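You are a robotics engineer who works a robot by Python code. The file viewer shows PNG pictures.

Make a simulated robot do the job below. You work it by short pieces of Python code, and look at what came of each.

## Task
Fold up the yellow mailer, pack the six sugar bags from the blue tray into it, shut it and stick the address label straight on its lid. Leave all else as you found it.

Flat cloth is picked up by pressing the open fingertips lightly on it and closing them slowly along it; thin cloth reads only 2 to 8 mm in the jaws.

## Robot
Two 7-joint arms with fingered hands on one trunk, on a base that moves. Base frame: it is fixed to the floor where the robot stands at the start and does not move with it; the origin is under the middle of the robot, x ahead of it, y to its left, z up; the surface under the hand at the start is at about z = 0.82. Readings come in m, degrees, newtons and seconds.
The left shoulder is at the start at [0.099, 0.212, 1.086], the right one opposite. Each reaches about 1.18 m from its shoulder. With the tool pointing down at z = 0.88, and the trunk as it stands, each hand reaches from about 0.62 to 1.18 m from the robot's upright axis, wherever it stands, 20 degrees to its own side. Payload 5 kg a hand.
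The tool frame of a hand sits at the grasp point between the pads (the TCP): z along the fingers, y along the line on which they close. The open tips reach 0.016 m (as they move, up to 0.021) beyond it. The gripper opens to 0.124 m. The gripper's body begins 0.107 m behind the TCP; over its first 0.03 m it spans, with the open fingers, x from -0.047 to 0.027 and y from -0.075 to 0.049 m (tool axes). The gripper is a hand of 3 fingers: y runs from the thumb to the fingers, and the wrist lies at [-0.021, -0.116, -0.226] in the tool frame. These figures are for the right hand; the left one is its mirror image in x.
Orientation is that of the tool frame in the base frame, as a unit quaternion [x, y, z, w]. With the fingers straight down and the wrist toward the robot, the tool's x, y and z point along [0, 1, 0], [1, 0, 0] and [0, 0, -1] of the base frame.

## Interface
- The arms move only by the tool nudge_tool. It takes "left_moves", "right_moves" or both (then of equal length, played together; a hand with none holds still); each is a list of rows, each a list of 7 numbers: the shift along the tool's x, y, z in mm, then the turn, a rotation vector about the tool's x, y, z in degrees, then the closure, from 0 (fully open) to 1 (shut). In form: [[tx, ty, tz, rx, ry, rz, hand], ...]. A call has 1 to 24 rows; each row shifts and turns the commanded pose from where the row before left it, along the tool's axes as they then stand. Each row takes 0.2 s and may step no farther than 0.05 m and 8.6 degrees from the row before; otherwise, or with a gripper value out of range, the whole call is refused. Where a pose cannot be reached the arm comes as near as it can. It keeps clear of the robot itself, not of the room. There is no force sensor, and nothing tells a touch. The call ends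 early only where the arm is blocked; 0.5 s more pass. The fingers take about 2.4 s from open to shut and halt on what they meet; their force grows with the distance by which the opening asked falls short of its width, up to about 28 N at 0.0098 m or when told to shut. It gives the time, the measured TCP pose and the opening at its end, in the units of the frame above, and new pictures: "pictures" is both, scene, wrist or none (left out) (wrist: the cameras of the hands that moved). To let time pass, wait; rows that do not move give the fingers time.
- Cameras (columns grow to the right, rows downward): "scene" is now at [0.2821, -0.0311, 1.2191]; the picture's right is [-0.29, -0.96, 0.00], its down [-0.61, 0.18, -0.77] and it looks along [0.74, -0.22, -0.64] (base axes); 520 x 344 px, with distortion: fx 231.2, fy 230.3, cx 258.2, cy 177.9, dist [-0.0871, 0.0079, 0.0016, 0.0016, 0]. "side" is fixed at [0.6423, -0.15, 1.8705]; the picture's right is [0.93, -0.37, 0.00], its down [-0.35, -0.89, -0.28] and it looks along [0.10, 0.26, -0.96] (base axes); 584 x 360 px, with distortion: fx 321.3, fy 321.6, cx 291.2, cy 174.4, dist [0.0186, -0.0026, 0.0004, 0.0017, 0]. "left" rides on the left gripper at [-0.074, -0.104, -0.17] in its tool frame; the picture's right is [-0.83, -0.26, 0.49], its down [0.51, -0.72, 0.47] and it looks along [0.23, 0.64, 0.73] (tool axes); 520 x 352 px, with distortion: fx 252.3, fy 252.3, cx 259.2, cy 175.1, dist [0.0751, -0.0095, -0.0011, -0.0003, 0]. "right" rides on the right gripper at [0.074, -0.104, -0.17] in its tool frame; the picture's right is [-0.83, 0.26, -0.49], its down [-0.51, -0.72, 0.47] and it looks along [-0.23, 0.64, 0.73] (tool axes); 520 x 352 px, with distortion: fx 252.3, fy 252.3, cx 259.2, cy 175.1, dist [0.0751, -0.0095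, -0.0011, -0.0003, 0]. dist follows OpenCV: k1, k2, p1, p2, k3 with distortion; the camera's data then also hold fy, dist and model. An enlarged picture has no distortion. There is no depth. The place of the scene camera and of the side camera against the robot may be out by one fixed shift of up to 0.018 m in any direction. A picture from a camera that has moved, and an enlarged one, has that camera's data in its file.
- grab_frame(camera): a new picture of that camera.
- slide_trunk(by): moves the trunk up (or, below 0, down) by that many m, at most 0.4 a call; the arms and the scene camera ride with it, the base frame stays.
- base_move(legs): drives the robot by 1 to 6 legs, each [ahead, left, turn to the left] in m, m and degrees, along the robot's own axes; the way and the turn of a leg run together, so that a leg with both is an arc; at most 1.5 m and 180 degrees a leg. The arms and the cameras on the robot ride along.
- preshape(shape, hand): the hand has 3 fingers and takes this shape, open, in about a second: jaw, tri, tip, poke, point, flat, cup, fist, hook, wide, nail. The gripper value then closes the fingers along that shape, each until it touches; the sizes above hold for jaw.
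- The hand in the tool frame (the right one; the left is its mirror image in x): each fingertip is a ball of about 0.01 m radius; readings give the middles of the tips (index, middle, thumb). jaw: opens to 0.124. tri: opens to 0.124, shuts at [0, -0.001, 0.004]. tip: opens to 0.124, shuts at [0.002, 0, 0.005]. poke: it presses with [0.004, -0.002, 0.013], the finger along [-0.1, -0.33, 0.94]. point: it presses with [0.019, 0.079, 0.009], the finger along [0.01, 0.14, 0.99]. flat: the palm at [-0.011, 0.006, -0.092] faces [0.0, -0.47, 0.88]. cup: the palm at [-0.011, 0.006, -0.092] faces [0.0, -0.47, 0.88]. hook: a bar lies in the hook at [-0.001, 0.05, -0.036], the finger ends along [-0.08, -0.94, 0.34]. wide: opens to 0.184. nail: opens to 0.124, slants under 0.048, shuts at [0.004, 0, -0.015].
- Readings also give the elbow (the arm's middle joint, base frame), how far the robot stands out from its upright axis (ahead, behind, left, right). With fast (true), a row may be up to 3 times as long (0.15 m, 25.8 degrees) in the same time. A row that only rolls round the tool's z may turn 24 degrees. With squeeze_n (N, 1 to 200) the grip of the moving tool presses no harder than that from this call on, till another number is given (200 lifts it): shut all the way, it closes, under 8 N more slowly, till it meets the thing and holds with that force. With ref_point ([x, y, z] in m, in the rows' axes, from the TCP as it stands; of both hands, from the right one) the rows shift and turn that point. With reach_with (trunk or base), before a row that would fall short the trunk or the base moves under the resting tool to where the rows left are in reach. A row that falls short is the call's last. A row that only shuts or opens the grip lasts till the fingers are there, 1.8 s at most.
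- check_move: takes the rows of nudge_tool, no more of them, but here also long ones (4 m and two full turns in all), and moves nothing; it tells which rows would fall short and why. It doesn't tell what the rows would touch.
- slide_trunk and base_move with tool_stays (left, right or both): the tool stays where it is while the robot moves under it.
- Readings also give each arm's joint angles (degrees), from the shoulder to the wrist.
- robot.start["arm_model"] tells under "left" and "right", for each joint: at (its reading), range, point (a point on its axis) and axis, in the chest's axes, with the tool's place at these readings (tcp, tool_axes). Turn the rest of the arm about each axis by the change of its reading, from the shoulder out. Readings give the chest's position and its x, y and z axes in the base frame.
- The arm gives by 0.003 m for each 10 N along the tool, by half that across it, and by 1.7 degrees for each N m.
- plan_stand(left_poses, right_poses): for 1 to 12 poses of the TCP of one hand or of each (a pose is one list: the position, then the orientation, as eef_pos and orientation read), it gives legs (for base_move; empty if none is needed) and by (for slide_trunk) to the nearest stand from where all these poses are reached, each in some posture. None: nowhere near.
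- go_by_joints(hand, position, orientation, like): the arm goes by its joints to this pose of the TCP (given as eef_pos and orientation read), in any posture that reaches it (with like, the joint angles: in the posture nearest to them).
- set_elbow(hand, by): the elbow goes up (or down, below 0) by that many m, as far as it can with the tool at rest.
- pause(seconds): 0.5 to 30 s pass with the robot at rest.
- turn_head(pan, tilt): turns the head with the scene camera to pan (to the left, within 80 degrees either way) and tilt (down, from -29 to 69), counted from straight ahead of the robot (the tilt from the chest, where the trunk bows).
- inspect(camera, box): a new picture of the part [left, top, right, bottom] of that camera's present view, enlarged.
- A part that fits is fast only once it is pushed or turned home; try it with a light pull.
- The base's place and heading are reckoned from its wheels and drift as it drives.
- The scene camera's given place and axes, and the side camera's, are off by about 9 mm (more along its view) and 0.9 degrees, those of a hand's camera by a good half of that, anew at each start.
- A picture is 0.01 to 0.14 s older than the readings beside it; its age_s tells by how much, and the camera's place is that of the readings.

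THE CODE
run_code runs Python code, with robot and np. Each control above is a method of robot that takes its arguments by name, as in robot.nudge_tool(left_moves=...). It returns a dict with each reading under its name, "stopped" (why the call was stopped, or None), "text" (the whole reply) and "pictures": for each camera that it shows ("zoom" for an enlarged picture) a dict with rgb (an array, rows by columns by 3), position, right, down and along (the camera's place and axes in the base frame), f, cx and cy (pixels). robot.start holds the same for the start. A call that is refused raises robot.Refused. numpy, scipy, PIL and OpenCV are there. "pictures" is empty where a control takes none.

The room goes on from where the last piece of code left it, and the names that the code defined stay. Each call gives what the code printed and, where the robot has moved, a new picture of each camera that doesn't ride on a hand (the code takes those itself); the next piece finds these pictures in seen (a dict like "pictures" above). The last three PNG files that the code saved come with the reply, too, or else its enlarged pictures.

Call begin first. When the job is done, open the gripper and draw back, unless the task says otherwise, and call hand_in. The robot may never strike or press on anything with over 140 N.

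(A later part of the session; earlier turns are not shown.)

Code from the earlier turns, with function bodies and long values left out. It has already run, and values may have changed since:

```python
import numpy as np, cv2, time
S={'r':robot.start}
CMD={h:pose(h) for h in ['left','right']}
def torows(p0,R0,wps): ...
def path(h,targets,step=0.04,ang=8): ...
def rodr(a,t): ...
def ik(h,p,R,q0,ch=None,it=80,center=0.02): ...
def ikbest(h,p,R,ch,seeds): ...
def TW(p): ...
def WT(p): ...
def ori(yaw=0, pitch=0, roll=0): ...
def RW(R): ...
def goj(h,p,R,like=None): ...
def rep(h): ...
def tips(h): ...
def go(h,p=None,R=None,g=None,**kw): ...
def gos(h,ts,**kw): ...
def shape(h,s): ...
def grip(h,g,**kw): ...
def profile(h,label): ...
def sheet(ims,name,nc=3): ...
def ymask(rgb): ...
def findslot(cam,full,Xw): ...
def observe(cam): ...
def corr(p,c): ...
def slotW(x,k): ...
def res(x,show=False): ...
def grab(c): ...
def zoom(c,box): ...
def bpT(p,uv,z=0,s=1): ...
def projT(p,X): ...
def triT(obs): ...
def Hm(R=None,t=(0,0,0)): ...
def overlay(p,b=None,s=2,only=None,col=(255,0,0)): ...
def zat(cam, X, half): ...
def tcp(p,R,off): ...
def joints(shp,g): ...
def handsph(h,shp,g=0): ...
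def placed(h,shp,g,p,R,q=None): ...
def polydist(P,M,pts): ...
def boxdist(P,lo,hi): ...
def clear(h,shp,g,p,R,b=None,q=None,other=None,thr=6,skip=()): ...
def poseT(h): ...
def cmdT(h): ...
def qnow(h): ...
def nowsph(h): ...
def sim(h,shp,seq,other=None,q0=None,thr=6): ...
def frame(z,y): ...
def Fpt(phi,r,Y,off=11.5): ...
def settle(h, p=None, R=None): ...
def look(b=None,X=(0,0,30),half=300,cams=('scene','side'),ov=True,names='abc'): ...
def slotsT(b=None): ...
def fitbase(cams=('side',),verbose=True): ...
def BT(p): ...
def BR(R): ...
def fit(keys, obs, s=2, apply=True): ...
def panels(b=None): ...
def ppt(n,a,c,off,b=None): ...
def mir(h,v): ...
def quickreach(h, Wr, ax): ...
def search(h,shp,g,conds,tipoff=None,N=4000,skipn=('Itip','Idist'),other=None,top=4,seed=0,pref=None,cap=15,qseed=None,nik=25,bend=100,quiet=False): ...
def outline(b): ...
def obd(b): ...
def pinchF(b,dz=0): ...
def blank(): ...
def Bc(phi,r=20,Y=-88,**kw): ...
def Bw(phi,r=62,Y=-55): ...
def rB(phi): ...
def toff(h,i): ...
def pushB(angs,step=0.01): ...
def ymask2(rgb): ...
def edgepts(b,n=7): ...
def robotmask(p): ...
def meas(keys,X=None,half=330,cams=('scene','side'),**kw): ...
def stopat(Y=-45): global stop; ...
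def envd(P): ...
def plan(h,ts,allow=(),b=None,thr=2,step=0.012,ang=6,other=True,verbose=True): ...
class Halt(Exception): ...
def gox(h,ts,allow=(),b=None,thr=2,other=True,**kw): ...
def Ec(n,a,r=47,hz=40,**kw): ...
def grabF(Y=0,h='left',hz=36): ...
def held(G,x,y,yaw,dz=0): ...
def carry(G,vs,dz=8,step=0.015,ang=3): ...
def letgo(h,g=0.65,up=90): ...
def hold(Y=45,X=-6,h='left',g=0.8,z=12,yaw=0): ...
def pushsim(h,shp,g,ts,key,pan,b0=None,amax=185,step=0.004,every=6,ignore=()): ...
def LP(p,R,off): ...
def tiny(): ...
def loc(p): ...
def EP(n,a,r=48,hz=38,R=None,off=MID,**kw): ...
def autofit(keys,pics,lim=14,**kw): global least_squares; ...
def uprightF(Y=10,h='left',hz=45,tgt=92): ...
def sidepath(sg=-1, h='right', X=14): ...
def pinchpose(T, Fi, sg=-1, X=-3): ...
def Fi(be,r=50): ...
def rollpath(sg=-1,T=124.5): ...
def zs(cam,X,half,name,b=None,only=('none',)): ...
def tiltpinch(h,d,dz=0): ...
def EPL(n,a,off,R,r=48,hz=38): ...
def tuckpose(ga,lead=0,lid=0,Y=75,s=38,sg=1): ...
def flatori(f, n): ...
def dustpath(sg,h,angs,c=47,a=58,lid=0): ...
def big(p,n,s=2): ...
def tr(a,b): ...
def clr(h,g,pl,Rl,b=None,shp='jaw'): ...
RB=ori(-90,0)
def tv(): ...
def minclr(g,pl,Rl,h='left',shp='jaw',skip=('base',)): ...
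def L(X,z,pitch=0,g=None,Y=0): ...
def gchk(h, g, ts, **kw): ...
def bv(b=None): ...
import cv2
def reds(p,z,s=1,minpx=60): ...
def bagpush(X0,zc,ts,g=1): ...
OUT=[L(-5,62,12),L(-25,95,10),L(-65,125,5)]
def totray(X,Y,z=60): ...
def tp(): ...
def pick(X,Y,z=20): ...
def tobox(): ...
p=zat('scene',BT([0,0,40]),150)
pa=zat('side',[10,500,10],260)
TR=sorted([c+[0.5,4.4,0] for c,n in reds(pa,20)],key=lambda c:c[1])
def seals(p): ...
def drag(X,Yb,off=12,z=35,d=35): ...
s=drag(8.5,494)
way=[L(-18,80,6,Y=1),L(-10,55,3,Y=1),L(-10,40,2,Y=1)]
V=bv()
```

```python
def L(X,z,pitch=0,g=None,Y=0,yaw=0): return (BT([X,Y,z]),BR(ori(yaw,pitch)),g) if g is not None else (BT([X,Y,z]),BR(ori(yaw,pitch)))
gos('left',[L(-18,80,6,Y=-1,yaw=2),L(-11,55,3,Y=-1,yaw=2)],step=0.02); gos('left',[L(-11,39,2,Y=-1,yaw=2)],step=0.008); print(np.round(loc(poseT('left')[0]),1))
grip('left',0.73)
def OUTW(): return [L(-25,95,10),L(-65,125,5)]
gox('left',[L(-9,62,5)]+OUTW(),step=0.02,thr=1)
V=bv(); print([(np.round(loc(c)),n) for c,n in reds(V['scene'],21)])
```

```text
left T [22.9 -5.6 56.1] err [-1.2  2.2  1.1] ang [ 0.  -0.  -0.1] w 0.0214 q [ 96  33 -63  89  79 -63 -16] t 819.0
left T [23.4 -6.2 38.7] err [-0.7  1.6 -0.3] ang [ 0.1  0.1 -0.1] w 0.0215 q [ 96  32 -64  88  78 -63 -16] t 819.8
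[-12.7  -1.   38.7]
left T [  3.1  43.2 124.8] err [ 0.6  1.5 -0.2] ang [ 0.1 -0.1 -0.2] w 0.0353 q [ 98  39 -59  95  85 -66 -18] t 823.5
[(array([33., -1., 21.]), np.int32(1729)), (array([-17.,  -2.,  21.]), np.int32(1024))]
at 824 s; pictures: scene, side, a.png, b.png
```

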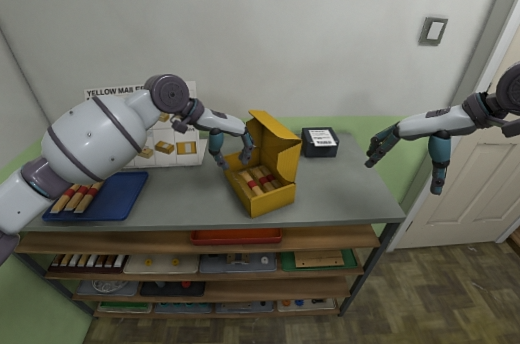

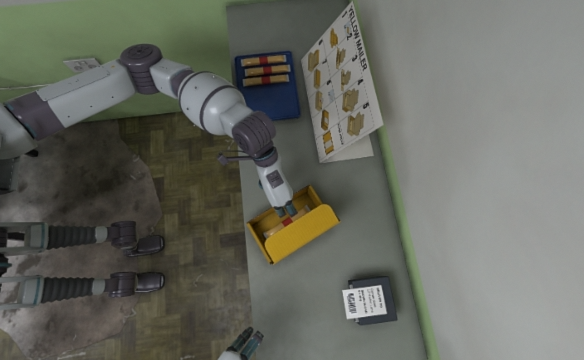

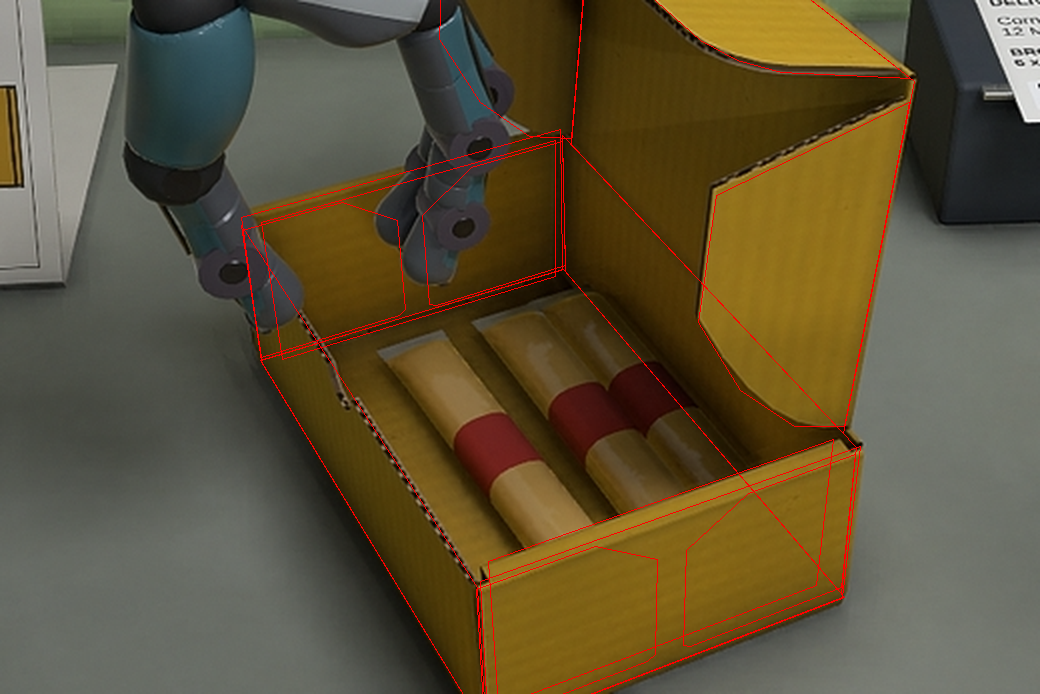

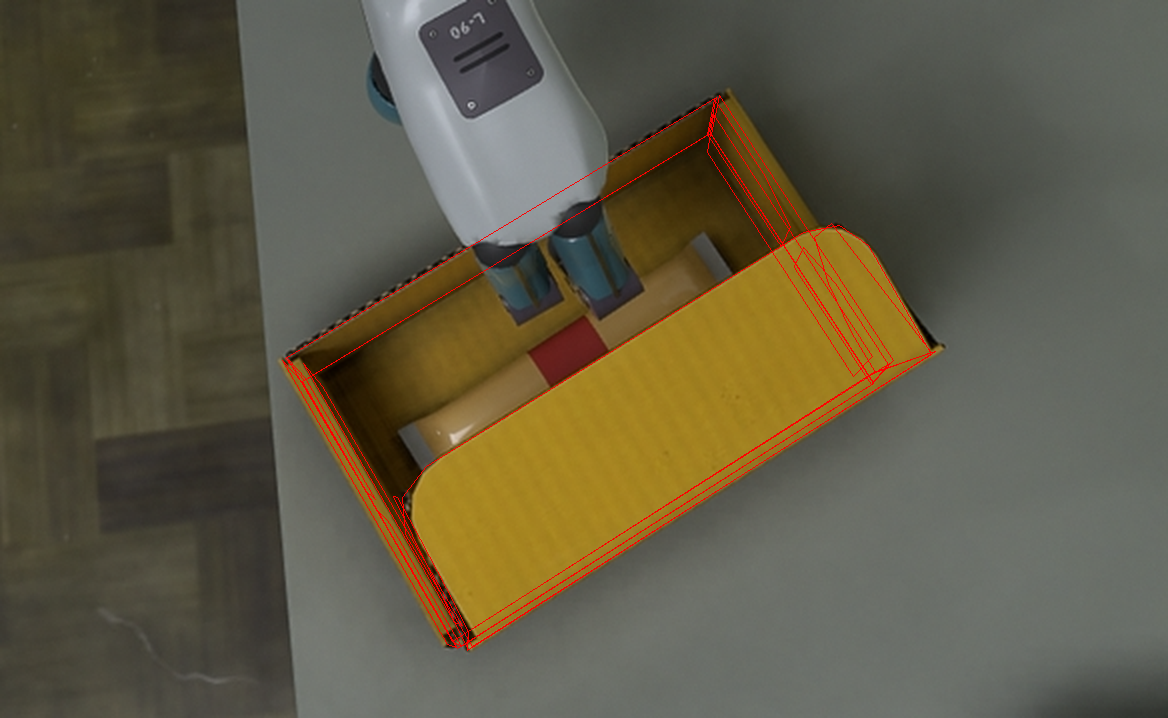

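```python
s=drag(8.5,527.3,off=18,z=32,d=30)
assert abs(s[0][1]-500)<8
pick(8,s[0][1])
tobox(); V=bv()
for pitch in (20,25,30,35):
    print(pitch,[(X,minclr(0.74,[X,0,47],ori(0,pitch))[1]) for X in (14,20,26,30)])
```

```text
left T [  7.7 516.8  72.9] err [-0.8  0.5  2.9] ang [-0.1  0.1 -0. ] w 0.0384 q [100  52 -54  51 105 -99 -91] t 830.0
   tips [[1.4, 488.7, 26.1], [26.0, 489.3, 27.3], [10.2, 545.3, 28.7]]
left T [ 10.  485.9  25.9] err [ 1.5 -0.4 -2.1] ang [ 0.1  0.1 -0.1] w 0.0357 q [ 96  51 -54  54 105 -94 -90] t 835.1
   tips [[1.2, 457.7, 20.9], [25.8, 458.3, 22.1], [10.5, 515.9, 22.4]]
[[-73.6 509.4  12.5]
 [-61.5 569.1  12.5]
 [-71.8 606.3  12.5]]
Traceback (most recent call last):
  File "code136", line 2, in <module>
    assert abs(s[0][1]-500)<8
           ^^^^^^^^^^^^^^^^^^
AssertionError
at 836 s; pictures: scene, side, b.png, a.png
```

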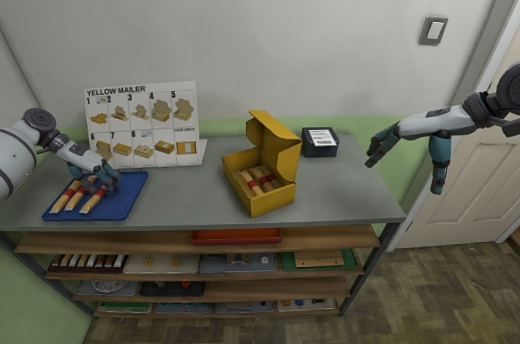

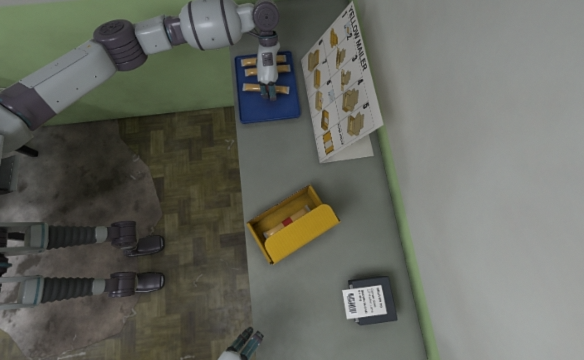

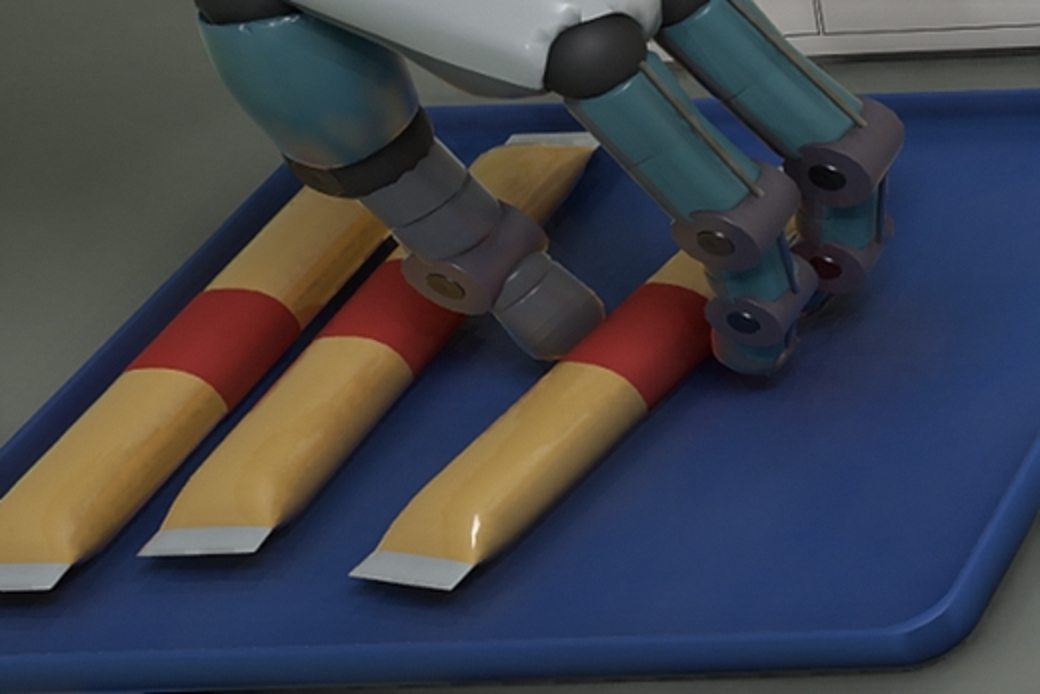

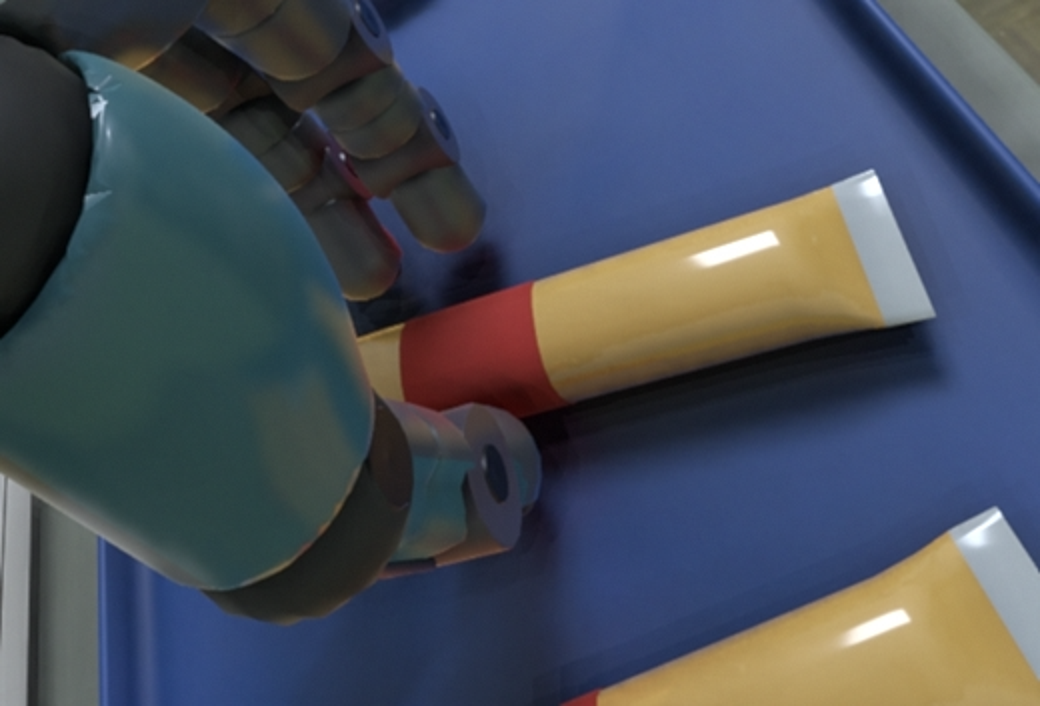

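```python
gos('left',[([5,492,26],ori(-96,0)),([5,492,21],ori(-96,0))],step=0.004); tp()
grip('left',1,squeeze_n=10); rep('left'); tp()
gos('left',[([5,492,45],ori(-96,0))],step=0.008); gos('left',[([5,420,105],RB)],step=0.025)
tobox(); V=bv()
for pitch in (20,25,30,35):
    print(pitch,[(X,minclr(0.74,[X,0,47],ori(0,pitch))[1]) for X in (14,20,26,30)])
```

```text
left T [  6.8 492.1  21.3] err [1.8 0.1 0.3] ang [ 0.2  0.  -0.1] w 0.0365 q [ 97  50 -55  51 104 -98 -97] t 838.9
   tips [[-4.9, 465.0, 16.2], [19.7, 463.0, 17.5], [10.3, 521.9, 17.8]]
left T [  6.9 491.8  21.2] err [ 1.9 -0.2  0.2] ang [-0.   0.1  0.1] w 0.0233 q [ 97  50 -55  51 104 -98 -97] t 840.3
   tips [[-4.5, 474.2, 16.9], [21.6, 469.3, 16.3], [8.9, 514.6, 18.1]]
left T [  6.7 492.2  42.8] err [ 1.7  0.2 -2.2] ang [ 0.1  0.  -0.2] w 0.0234 q [ 98  50 -54  52 104 -99 -95] t 841.5
left T [  7.5 421.6 102.6] err [ 2.5  1.6 -2.4] ang [0.  0.  0.1] w 0.0233 q [ 99  52 -53  65 106 -95 -78] t 842.7
left T [ 15.5  14.9 106.8] err [ 0.6  0.4 -1.2] ang [0.  0.2 0.1] w 0.0229 q [ 96  37 -58  93  84 -61 -19] t 846.8
20 [(14, (4.0, 'Mprox')), (20, (-1.9, 'Mprox')), (26, (-7.9, 'Mprox')), (30, (-11.9, 'Mprox'))]
25 [(14, (9.5, 'Mprox')), (20, (3.6, 'Mprox')), (26, (-2.4, 'Mprox')), (30, (-6.4, 'Mprox'))]
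30 [(14, (6.4, 'Tmeta')), (20, (8.7, 'Mmid')), (26, (2.7, 'Mmid')), (30, (-1.2, 'Mmid'))]
35 [(14, (0.8, 'Tmeta')), (20, (6.0, 'Tmeta')), (26, (5.5, 'Mmid')), (30, (1.5, 'Mmid'))]
at 848 s; pictures: scene, side, a.png, b.png
```

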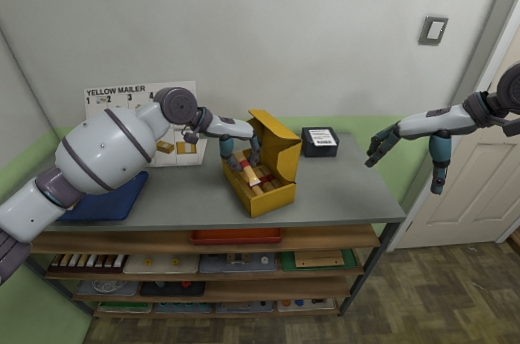

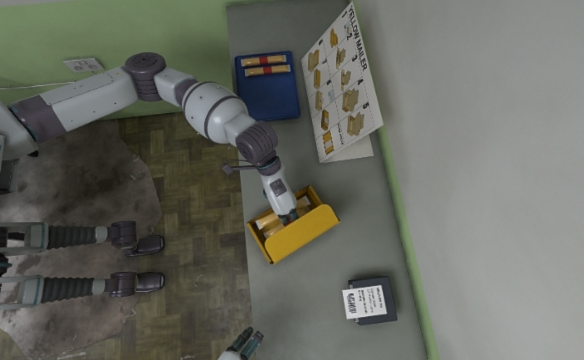

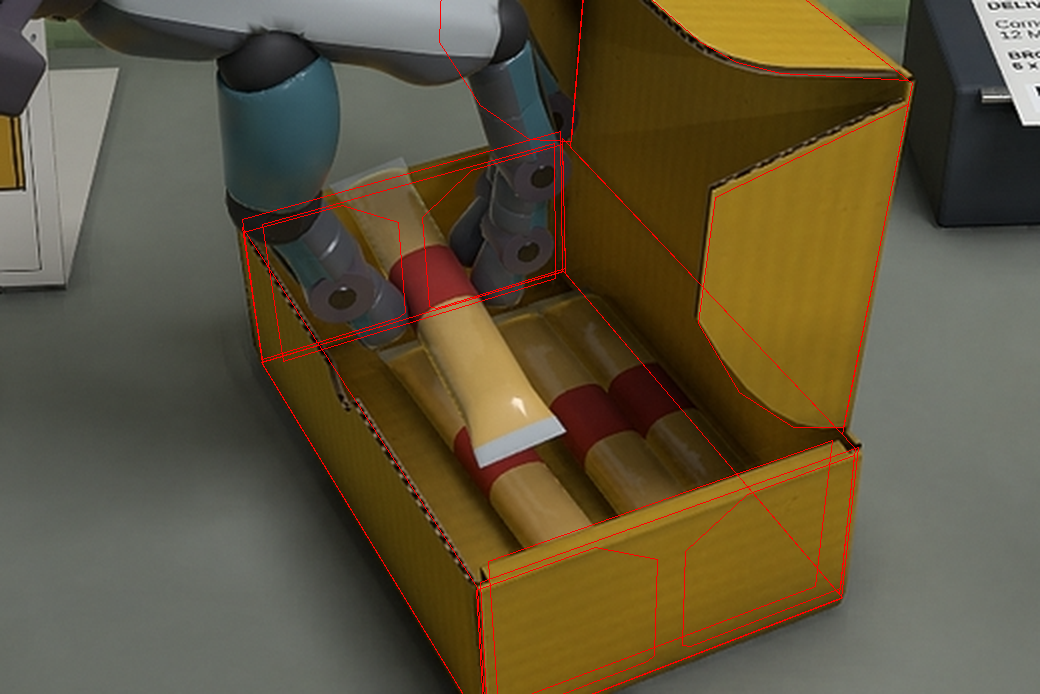

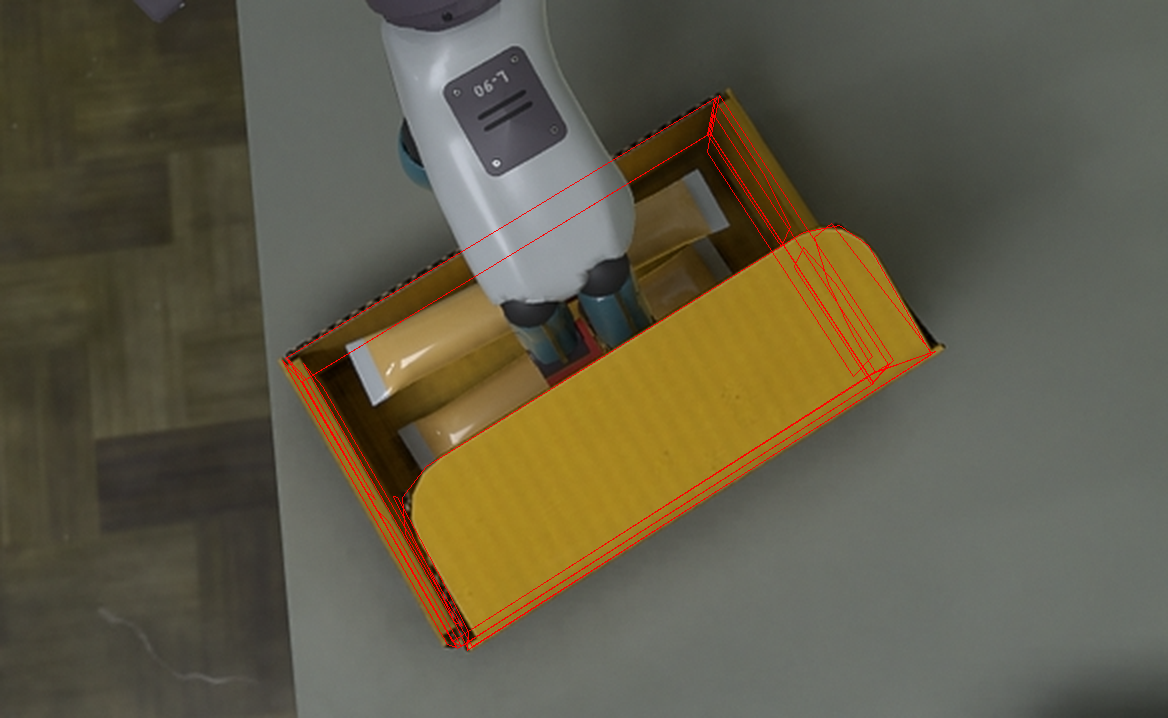

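```python
way=[L(-8,82,17,yaw=5),L(14,62,24,yaw=5),L(19,49,24,yaw=5)]
print(gchk('left',0.76,way,thr=0))
gos('left',way[:2],step=0.02); gos('left',way[2:],step=0.006); print(np.round(loc(poseT('left')[0]),1))
grip('left',0.74); gos('left',[L(14,76,22,yaw=5)],step=0.008)
V=bv(); print([(np.round(loc(c)),n) for c,n in reds(V['scene'],42)])
```

```text
left plan: n=9 ok | near lid-Mprox 6@8
True
left T [ 34.4 -29.4  63.6] err [-1.   0.7  1.6] ang [-0.  -0.3  0. ] w 0.0228 q [ 86  35 -56  94  80 -43 -20] t 851.7
left T [ 38.1 -34.5  49.9] err [0.6 0.2 0.9] ang [-0.  -0.3  0. ] w 0.0228 q [ 86  35 -57  93  79 -42 -20] t 852.7
[19.1  0.6 49.9]
left T [ 36.  -29.7  77.2] err [0.6 0.4 1.2] ang [ 0.  -0.3 -0. ] w 0.0307 q [ 88  35 -56  94  79 -46 -18] t 855.1
[(array([ 20., -12.,  42.]), np.int32(1663)), (array([-26., -24.,  42.]), np.int32(1030))]
at 856 s; pictures: scene, side, a.png, b.png
```

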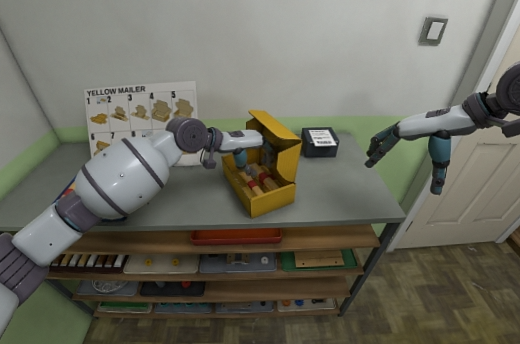

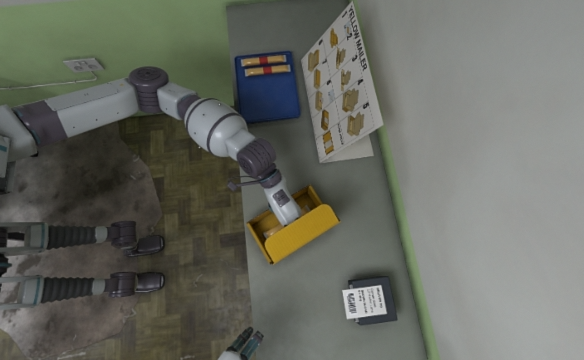

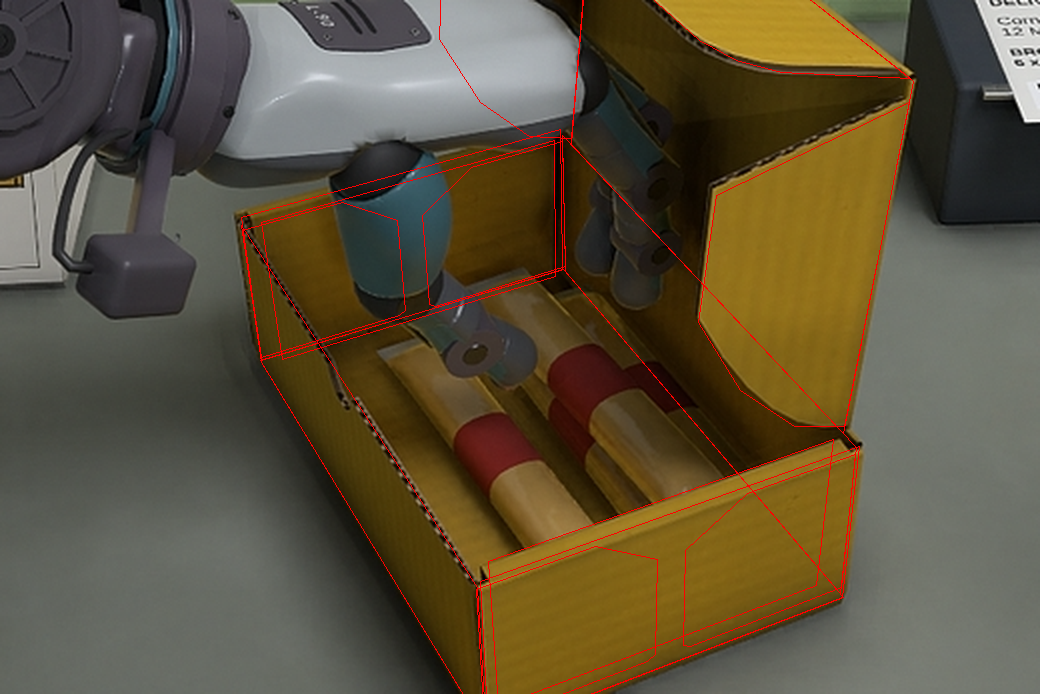

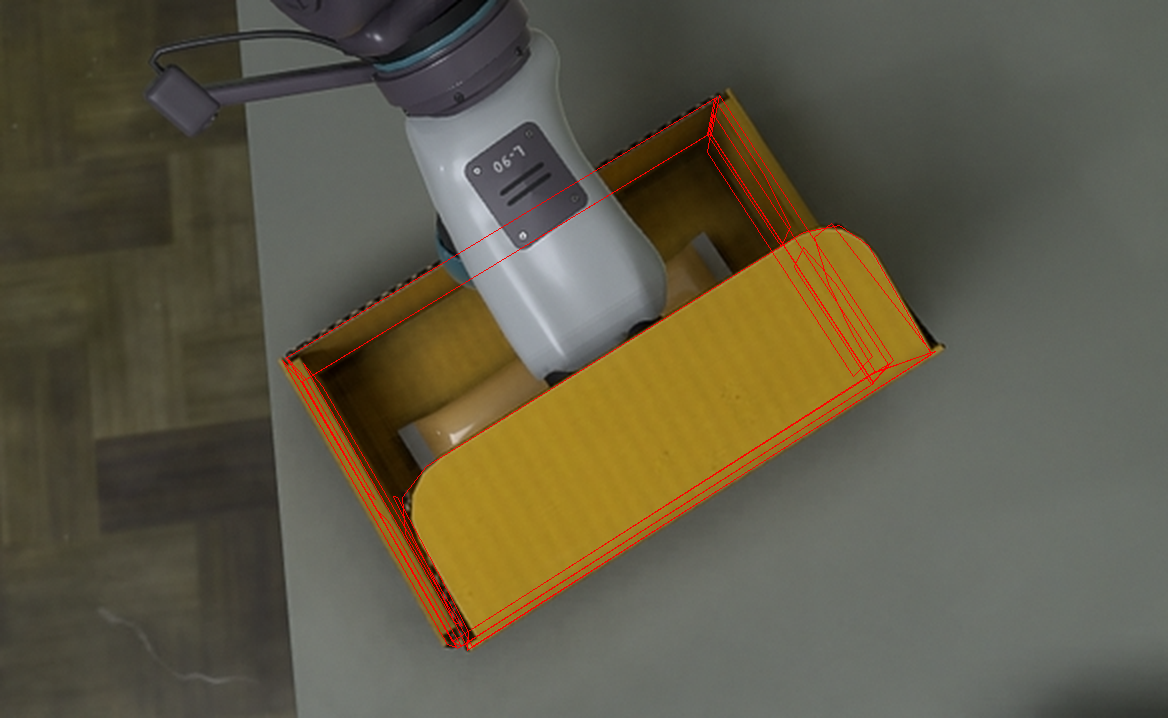

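```python
grip('left',1)
gox('left',[L(*t) for t in [(-5,72,8),(-15,62,0),(-15,45,0)]],step=0.015,ang=4,thr=1)
gox('left',[L(*t) for t in [(0,44,8),(14,43,18),(24,43,25)]],step=0.007,ang=3,thr=1)
gox('left',[L(14,52,20),L(0,72,14)]+OUTW(),step=0.025,thr=1)
V=bv(); print([(np.round(loc(c)),n) for c,n in reds(V['scene'],42)])
pa=zat('side',[10,500,10],260); big(pa,'b.png'); TR=sorted([c+[0.5,4.4,0] for c,n in reds(pa,20)],key=lambda c:c[1]); print(np.round(TR,1))
print(robot.check_move(left_moves=torows(*CMD['left'],path('left',[(TW([-10,270,135]),RW(ori(-75,0)),0),(TW([18,560,30]),RW(RB),0),(TW([8,605,30]),RW(RB),0)],0.3,60)))['text'][:300])
```

```text
left T [24.3 -2.8 45. ] err [1.  0.9 0. ] ang [ 0.1 -0.1 -0.1] w 0.0 q [ 97  32 -64  87  80 -65 -18] t 861.8
left T [ 40.3 -39.1  42.9] err [ 0.7  0.1 -0.1] ang [-0.  -0.4 -0.1] w 0.0 q [ 85  33 -55  89  88 -44 -32] t 864.4
left T [  4.7  41.3 125.8] err [ 2.3 -0.5  0.8] ang [-0.2 -0.4  0.2] w 0.0 q [ 98  39 -60  95  85 -66 -18] t 866.4
[(array([50., -1., 42.]), np.int32(868)), (array([ 16., -24.,  42.]), np.int32(1041)), (array([-23., -24.,  42.]), np.int32(1021))]
[[ 18.7 569.   20. ]
 [  8.1 612.4  20. ]]
every row is in reach
left fingertips at the last pose, as now bent (base frame): [[0.821, 0.586, 0.845], [0.845, 0.582, 0.847], [0.832, 0.596, 0.847]]
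at 868 s; pictures: scene, side, a.png, b.png
```

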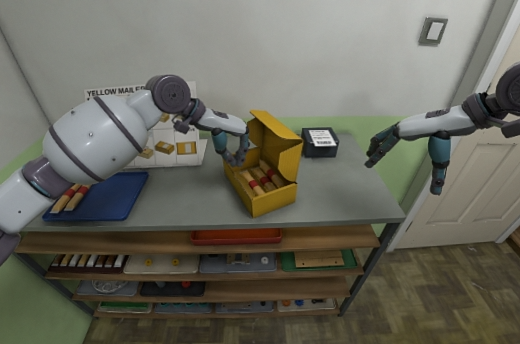

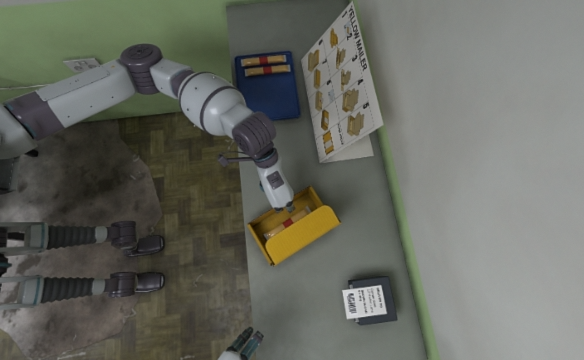

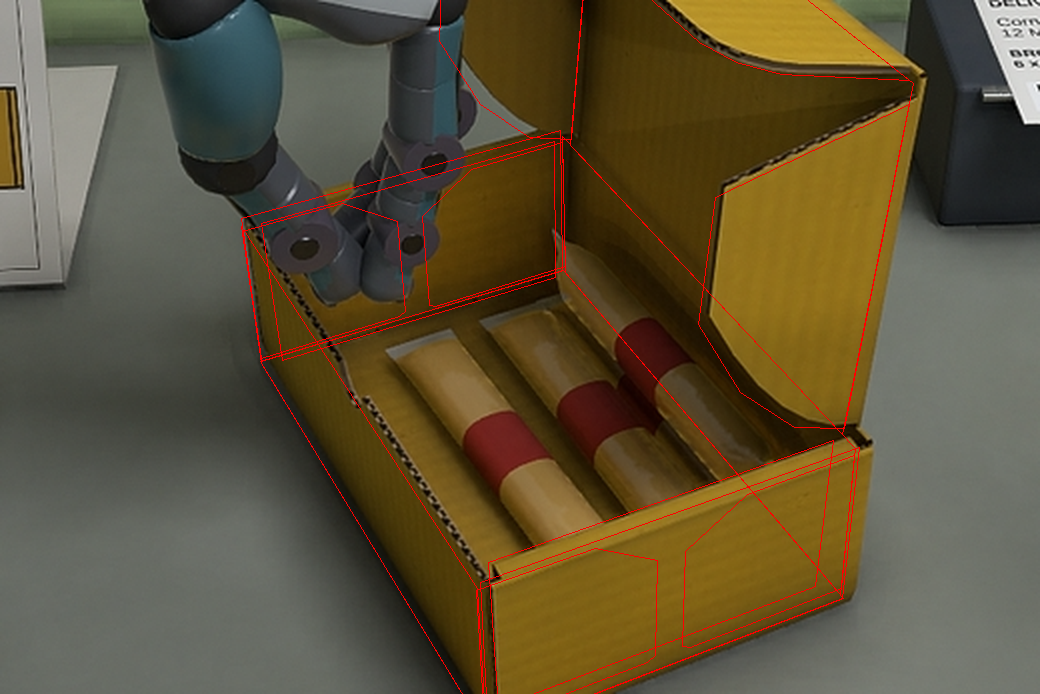

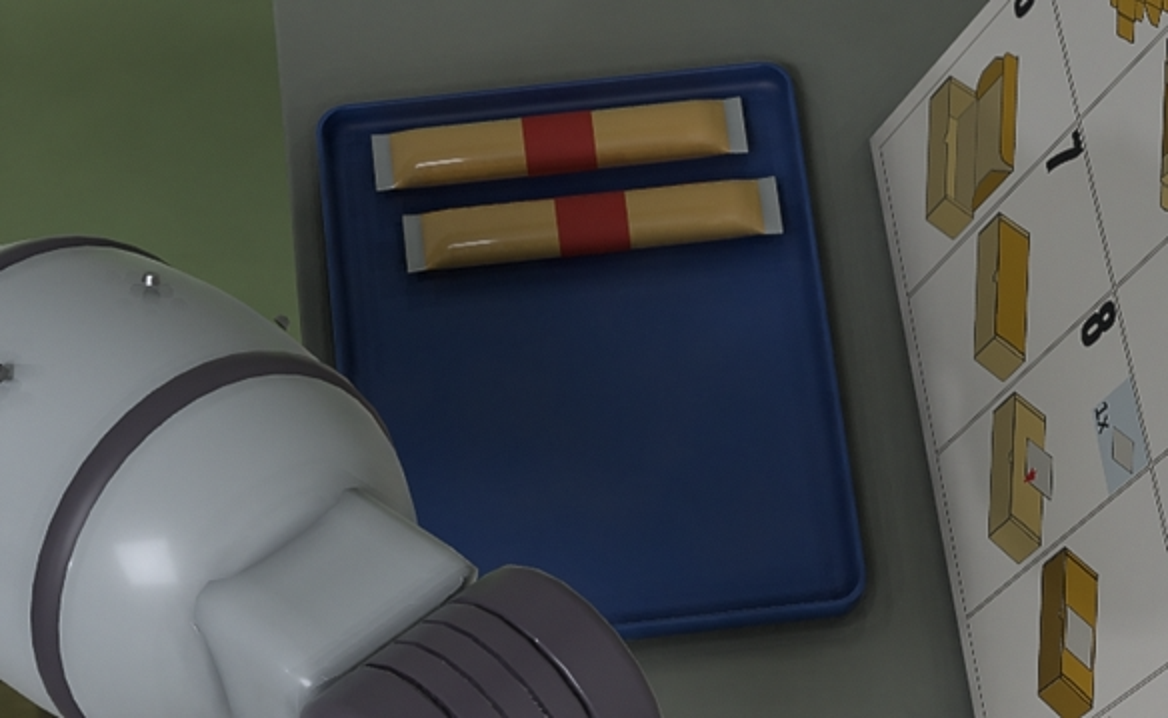

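```python
meas(['x','y','yaw','lid'],BT([0,0,60]),190)
s=drag(18,569,off=11,z=35,d=26)
print(s)
```

```text
x=30.7(0.3) y=-21.3(0.2) yaw=-65.2(0.1) lid=-5.6(0.1) med res 0.38 n 300
left T [ 18.3 551.5  69.3] err [ 0.3  0.5 -0.7] ang [-0.4 -0.2 -0. ] w 0.0352 q [ 103   49  -53   40  102 -102  -98] t 876.0
   tips [[11.8, 522.5, 31.5], [34.7, 523.3, 30.9], [20.9, 580.3, 31.6]]
left T [ 18.6 525.3  36.6] err [0.6 0.3 5.6] ang [ 0.4 -0.2 -0.4] w 0.0378 q [ 99  49 -54  45 103 -98 -96] t 880.8
   tips [[9.9, 497.2, 31.7], [32.8, 497.8, 31.2], [19.4, 554.6, 32.9]]
[[-63.  545.3  12.5]
 [-72.3 612.8  12.5]]
[array([-63.0191, 545.311 ,  12.5   ]), array([-72.3127, 612.782 ,  12.5   ])]
at 881 s; pictures: scene, side, b.png, a.png
```

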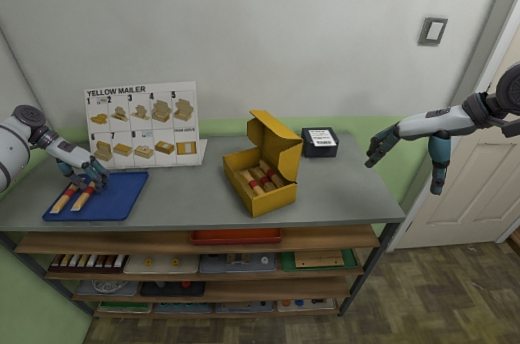

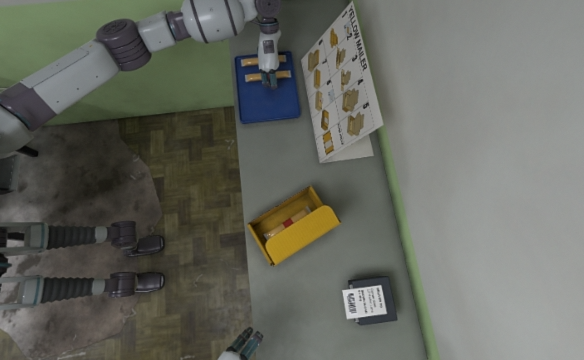

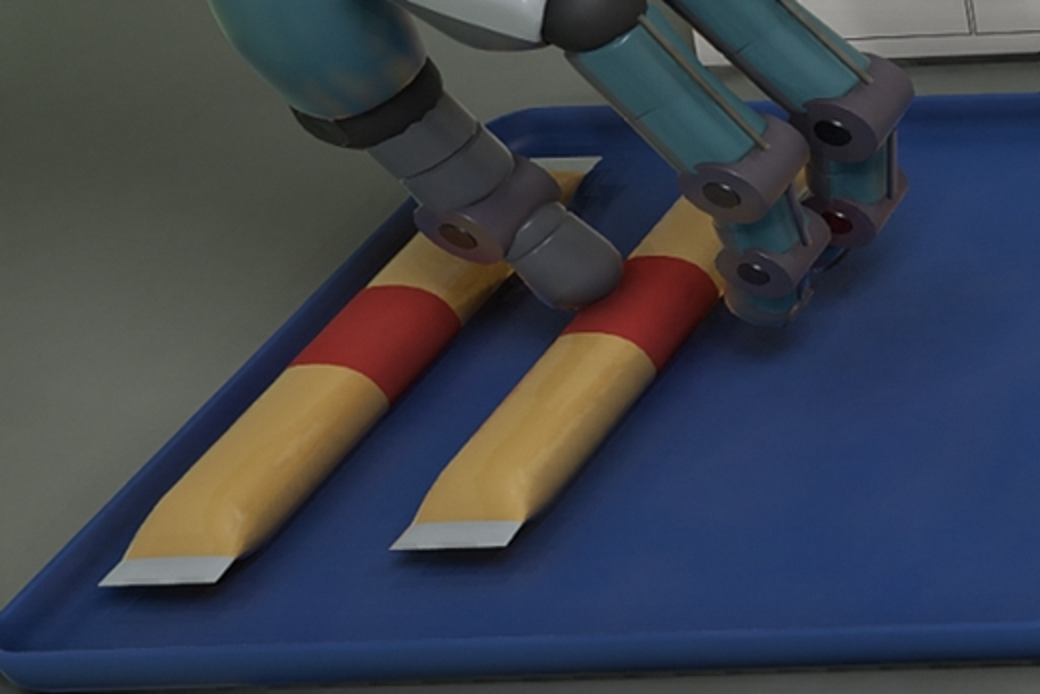

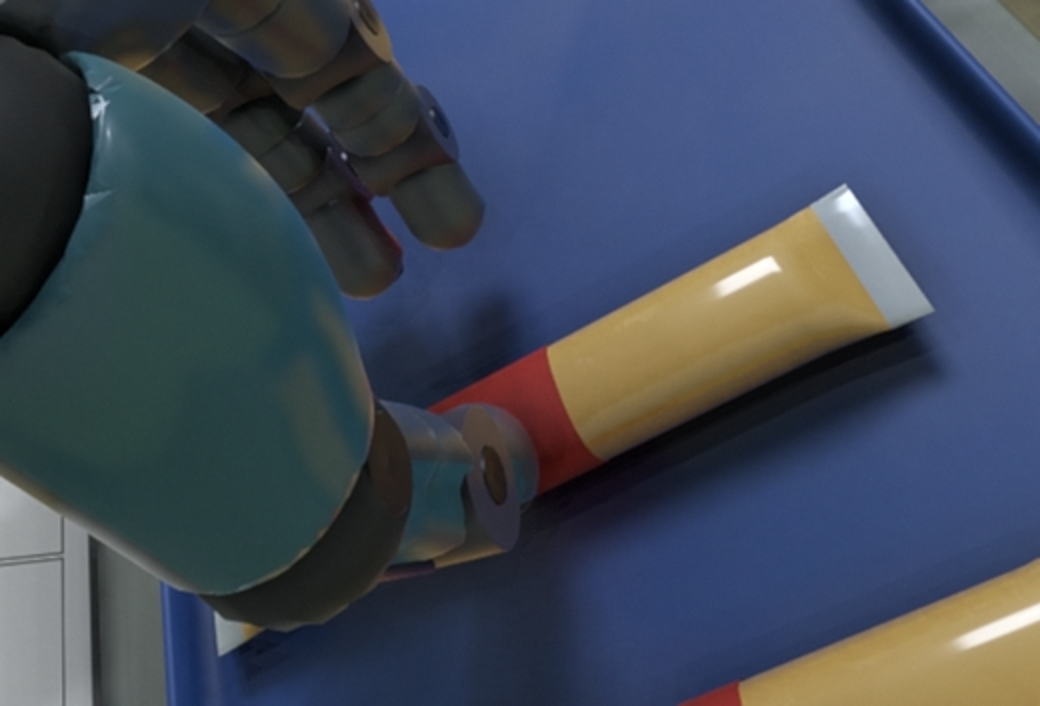

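```python
pick(17,546)
tobox(); V=bv()
```

```text
left T [ 18.1 546.4  21.8] err [1.1 0.4 1.8] ang [ 0.  -0.1 -0.4] w 0.0388 q [ 100   48  -54   39  102  -99 -100] t 885.4
   tips [[9.4, 518.3, 17.1], [32.3, 518.8, 16.5], [18.0, 576.0, 17.7]]
left T [ 17.8 546.6  21.7] err [0.8 0.6 1.7] ang [ 0.  -0.1 -0.4] w 0.0229 q [ 100   48  -54   39  102  -99 -100] t 887.0
   tips [[10.1, 526.5, 16.6], [34.1, 526.3, 17.7], [18.0, 568.9, 18.5]]
left T [ 18.3 546.   47.3] err [ 1.3 -0.   2.3] ang [ 0.  -0.1 -0.4] w 0.0221 q [ 102   49  -56   41  103 -100  -99] t 888.3
left T [ 18.6 420.9 104. ] err [ 1.6  0.9 -1. ] ang [ 0.1 -0.2 -0.4] w 0.022 q [100  51 -54  63 106 -95 -79] t 890.0
left T [ 14.9   8.1 109.7] err [-1.1 -2.4  1.7] ang [ 0.4 -0.5 -0.4] w 0.0221 q [ 96  37 -59  94  84 -61 -19] t 894.2
at 896 s; pictures: scene, side, a.png, b.png
```

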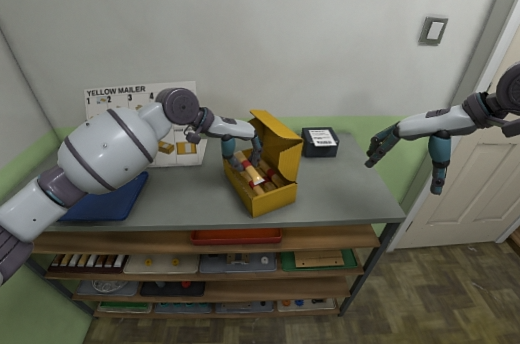

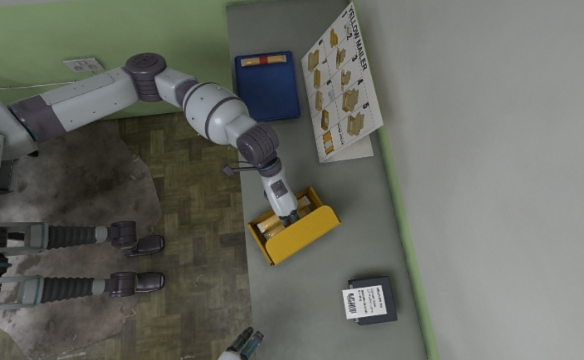

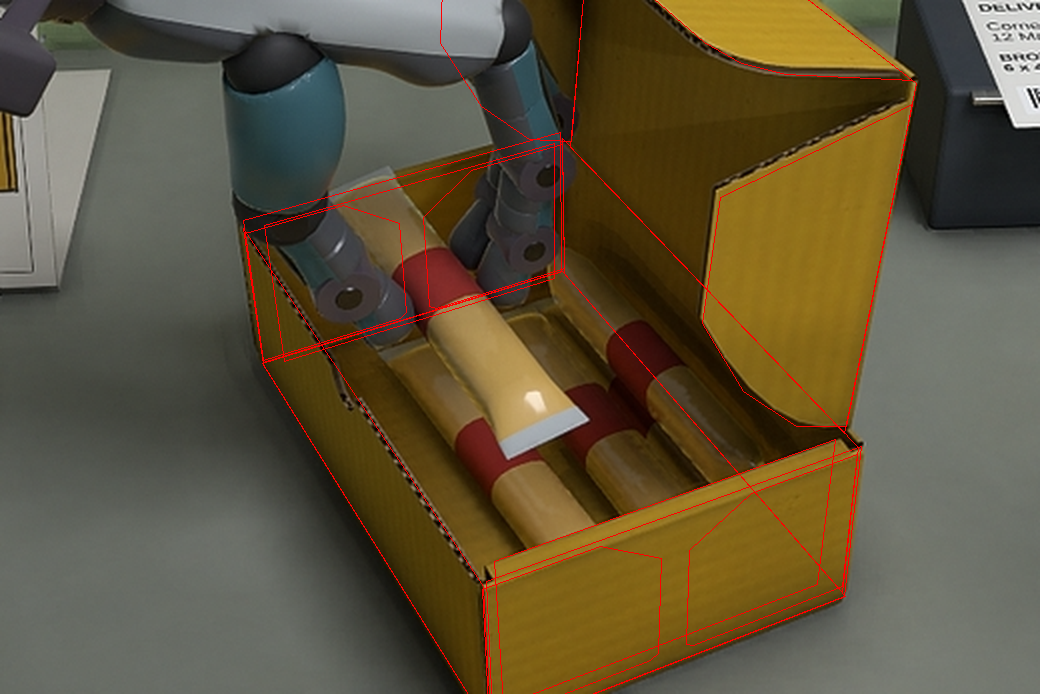

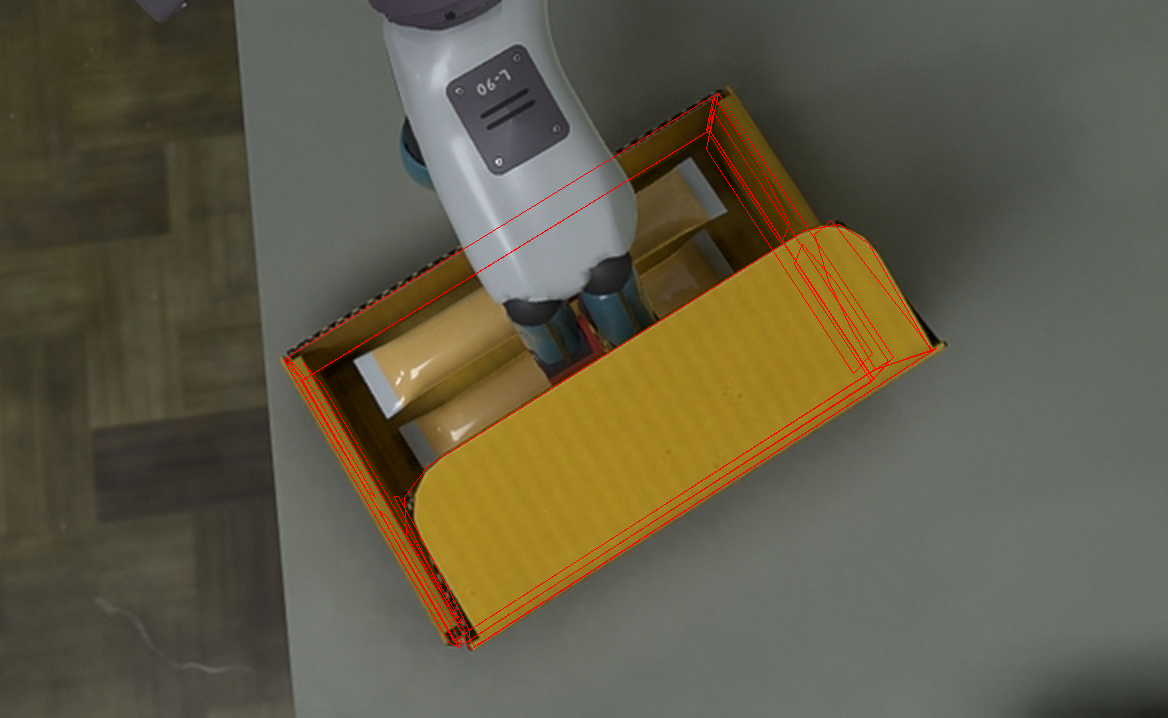

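```python
way=[L(-8,82,17),L(13,63,24),L(18,51,25)]
print(gchk('left',0.76,way,thr=0))
gos('left',way[:2],step=0.02); gos('left',way[2:],step=0.006); print(np.round(loc(poseT('left')[0]),1))
grip('left',0.74); gos('left',[L(13,77,22)],step=0.008)
gox('left',OUTW(),step=0.025,thr=1)
V=bv(); print([(np.round(loc(c)),n) for c,n in reds(V['scene'],42)])
print(robot.check_move(left_moves=torows(*CMD['left'],path('left',[(TW([-10,270,135]),RW(ori(-75,0)),0),(TW([8,606,70]),RW(RB),0),(TW([8,606,20]),RW(RB),0)],0.3,60)))['text'][:300])
```

```text
left plan: n=9 ok | near lid-Mprox 7@8
True
left T [ 36.8 -31.4  60.3] err [ 0.6  1.7 -2.7] ang [-0.   0.4  0.5] w 0.0224 q [ 87  34 -56  91  87 -46 -28] t 899.1
left T [ 38.8 -36.   49.8] err [ 0.5  1.6 -1.2] ang [-0.1  0.3  0.4] w 0.0227 q [ 86  34 -55  90  87 -44 -29] t 900.1
[16.8  1.1 49.8]
left T [ 36.1 -32.3  76.8] err [-0.1  0.8 -0.2] ang [-0.1  0.5  0.2] w 0.0314 q [ 89  34 -56  91  86 -48 -25] t 902.8
left T [  1.2  39.8 126.4] err [-2.2  2.   1.4] ang [-0.3  0.  -0.1] w 0.0314 q [ 98  39 -60  95  85 -66 -17] t 904.3
[(array([50., -2., 42.]), np.int32(837)), (array([14., -7., 42.]), np.int32(1244)), (array([-27., -24.,  42.]), np.int32(1018))]
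every row is in reach
left fingertips at the last pose, as now bent (base frame): [[0.814, 0.57, 0.832], [0.837, 0.563, 0.832], [0.834, 0.619, 0.833]]
at 905 s; pictures: scene, side, a.png, b.png
```

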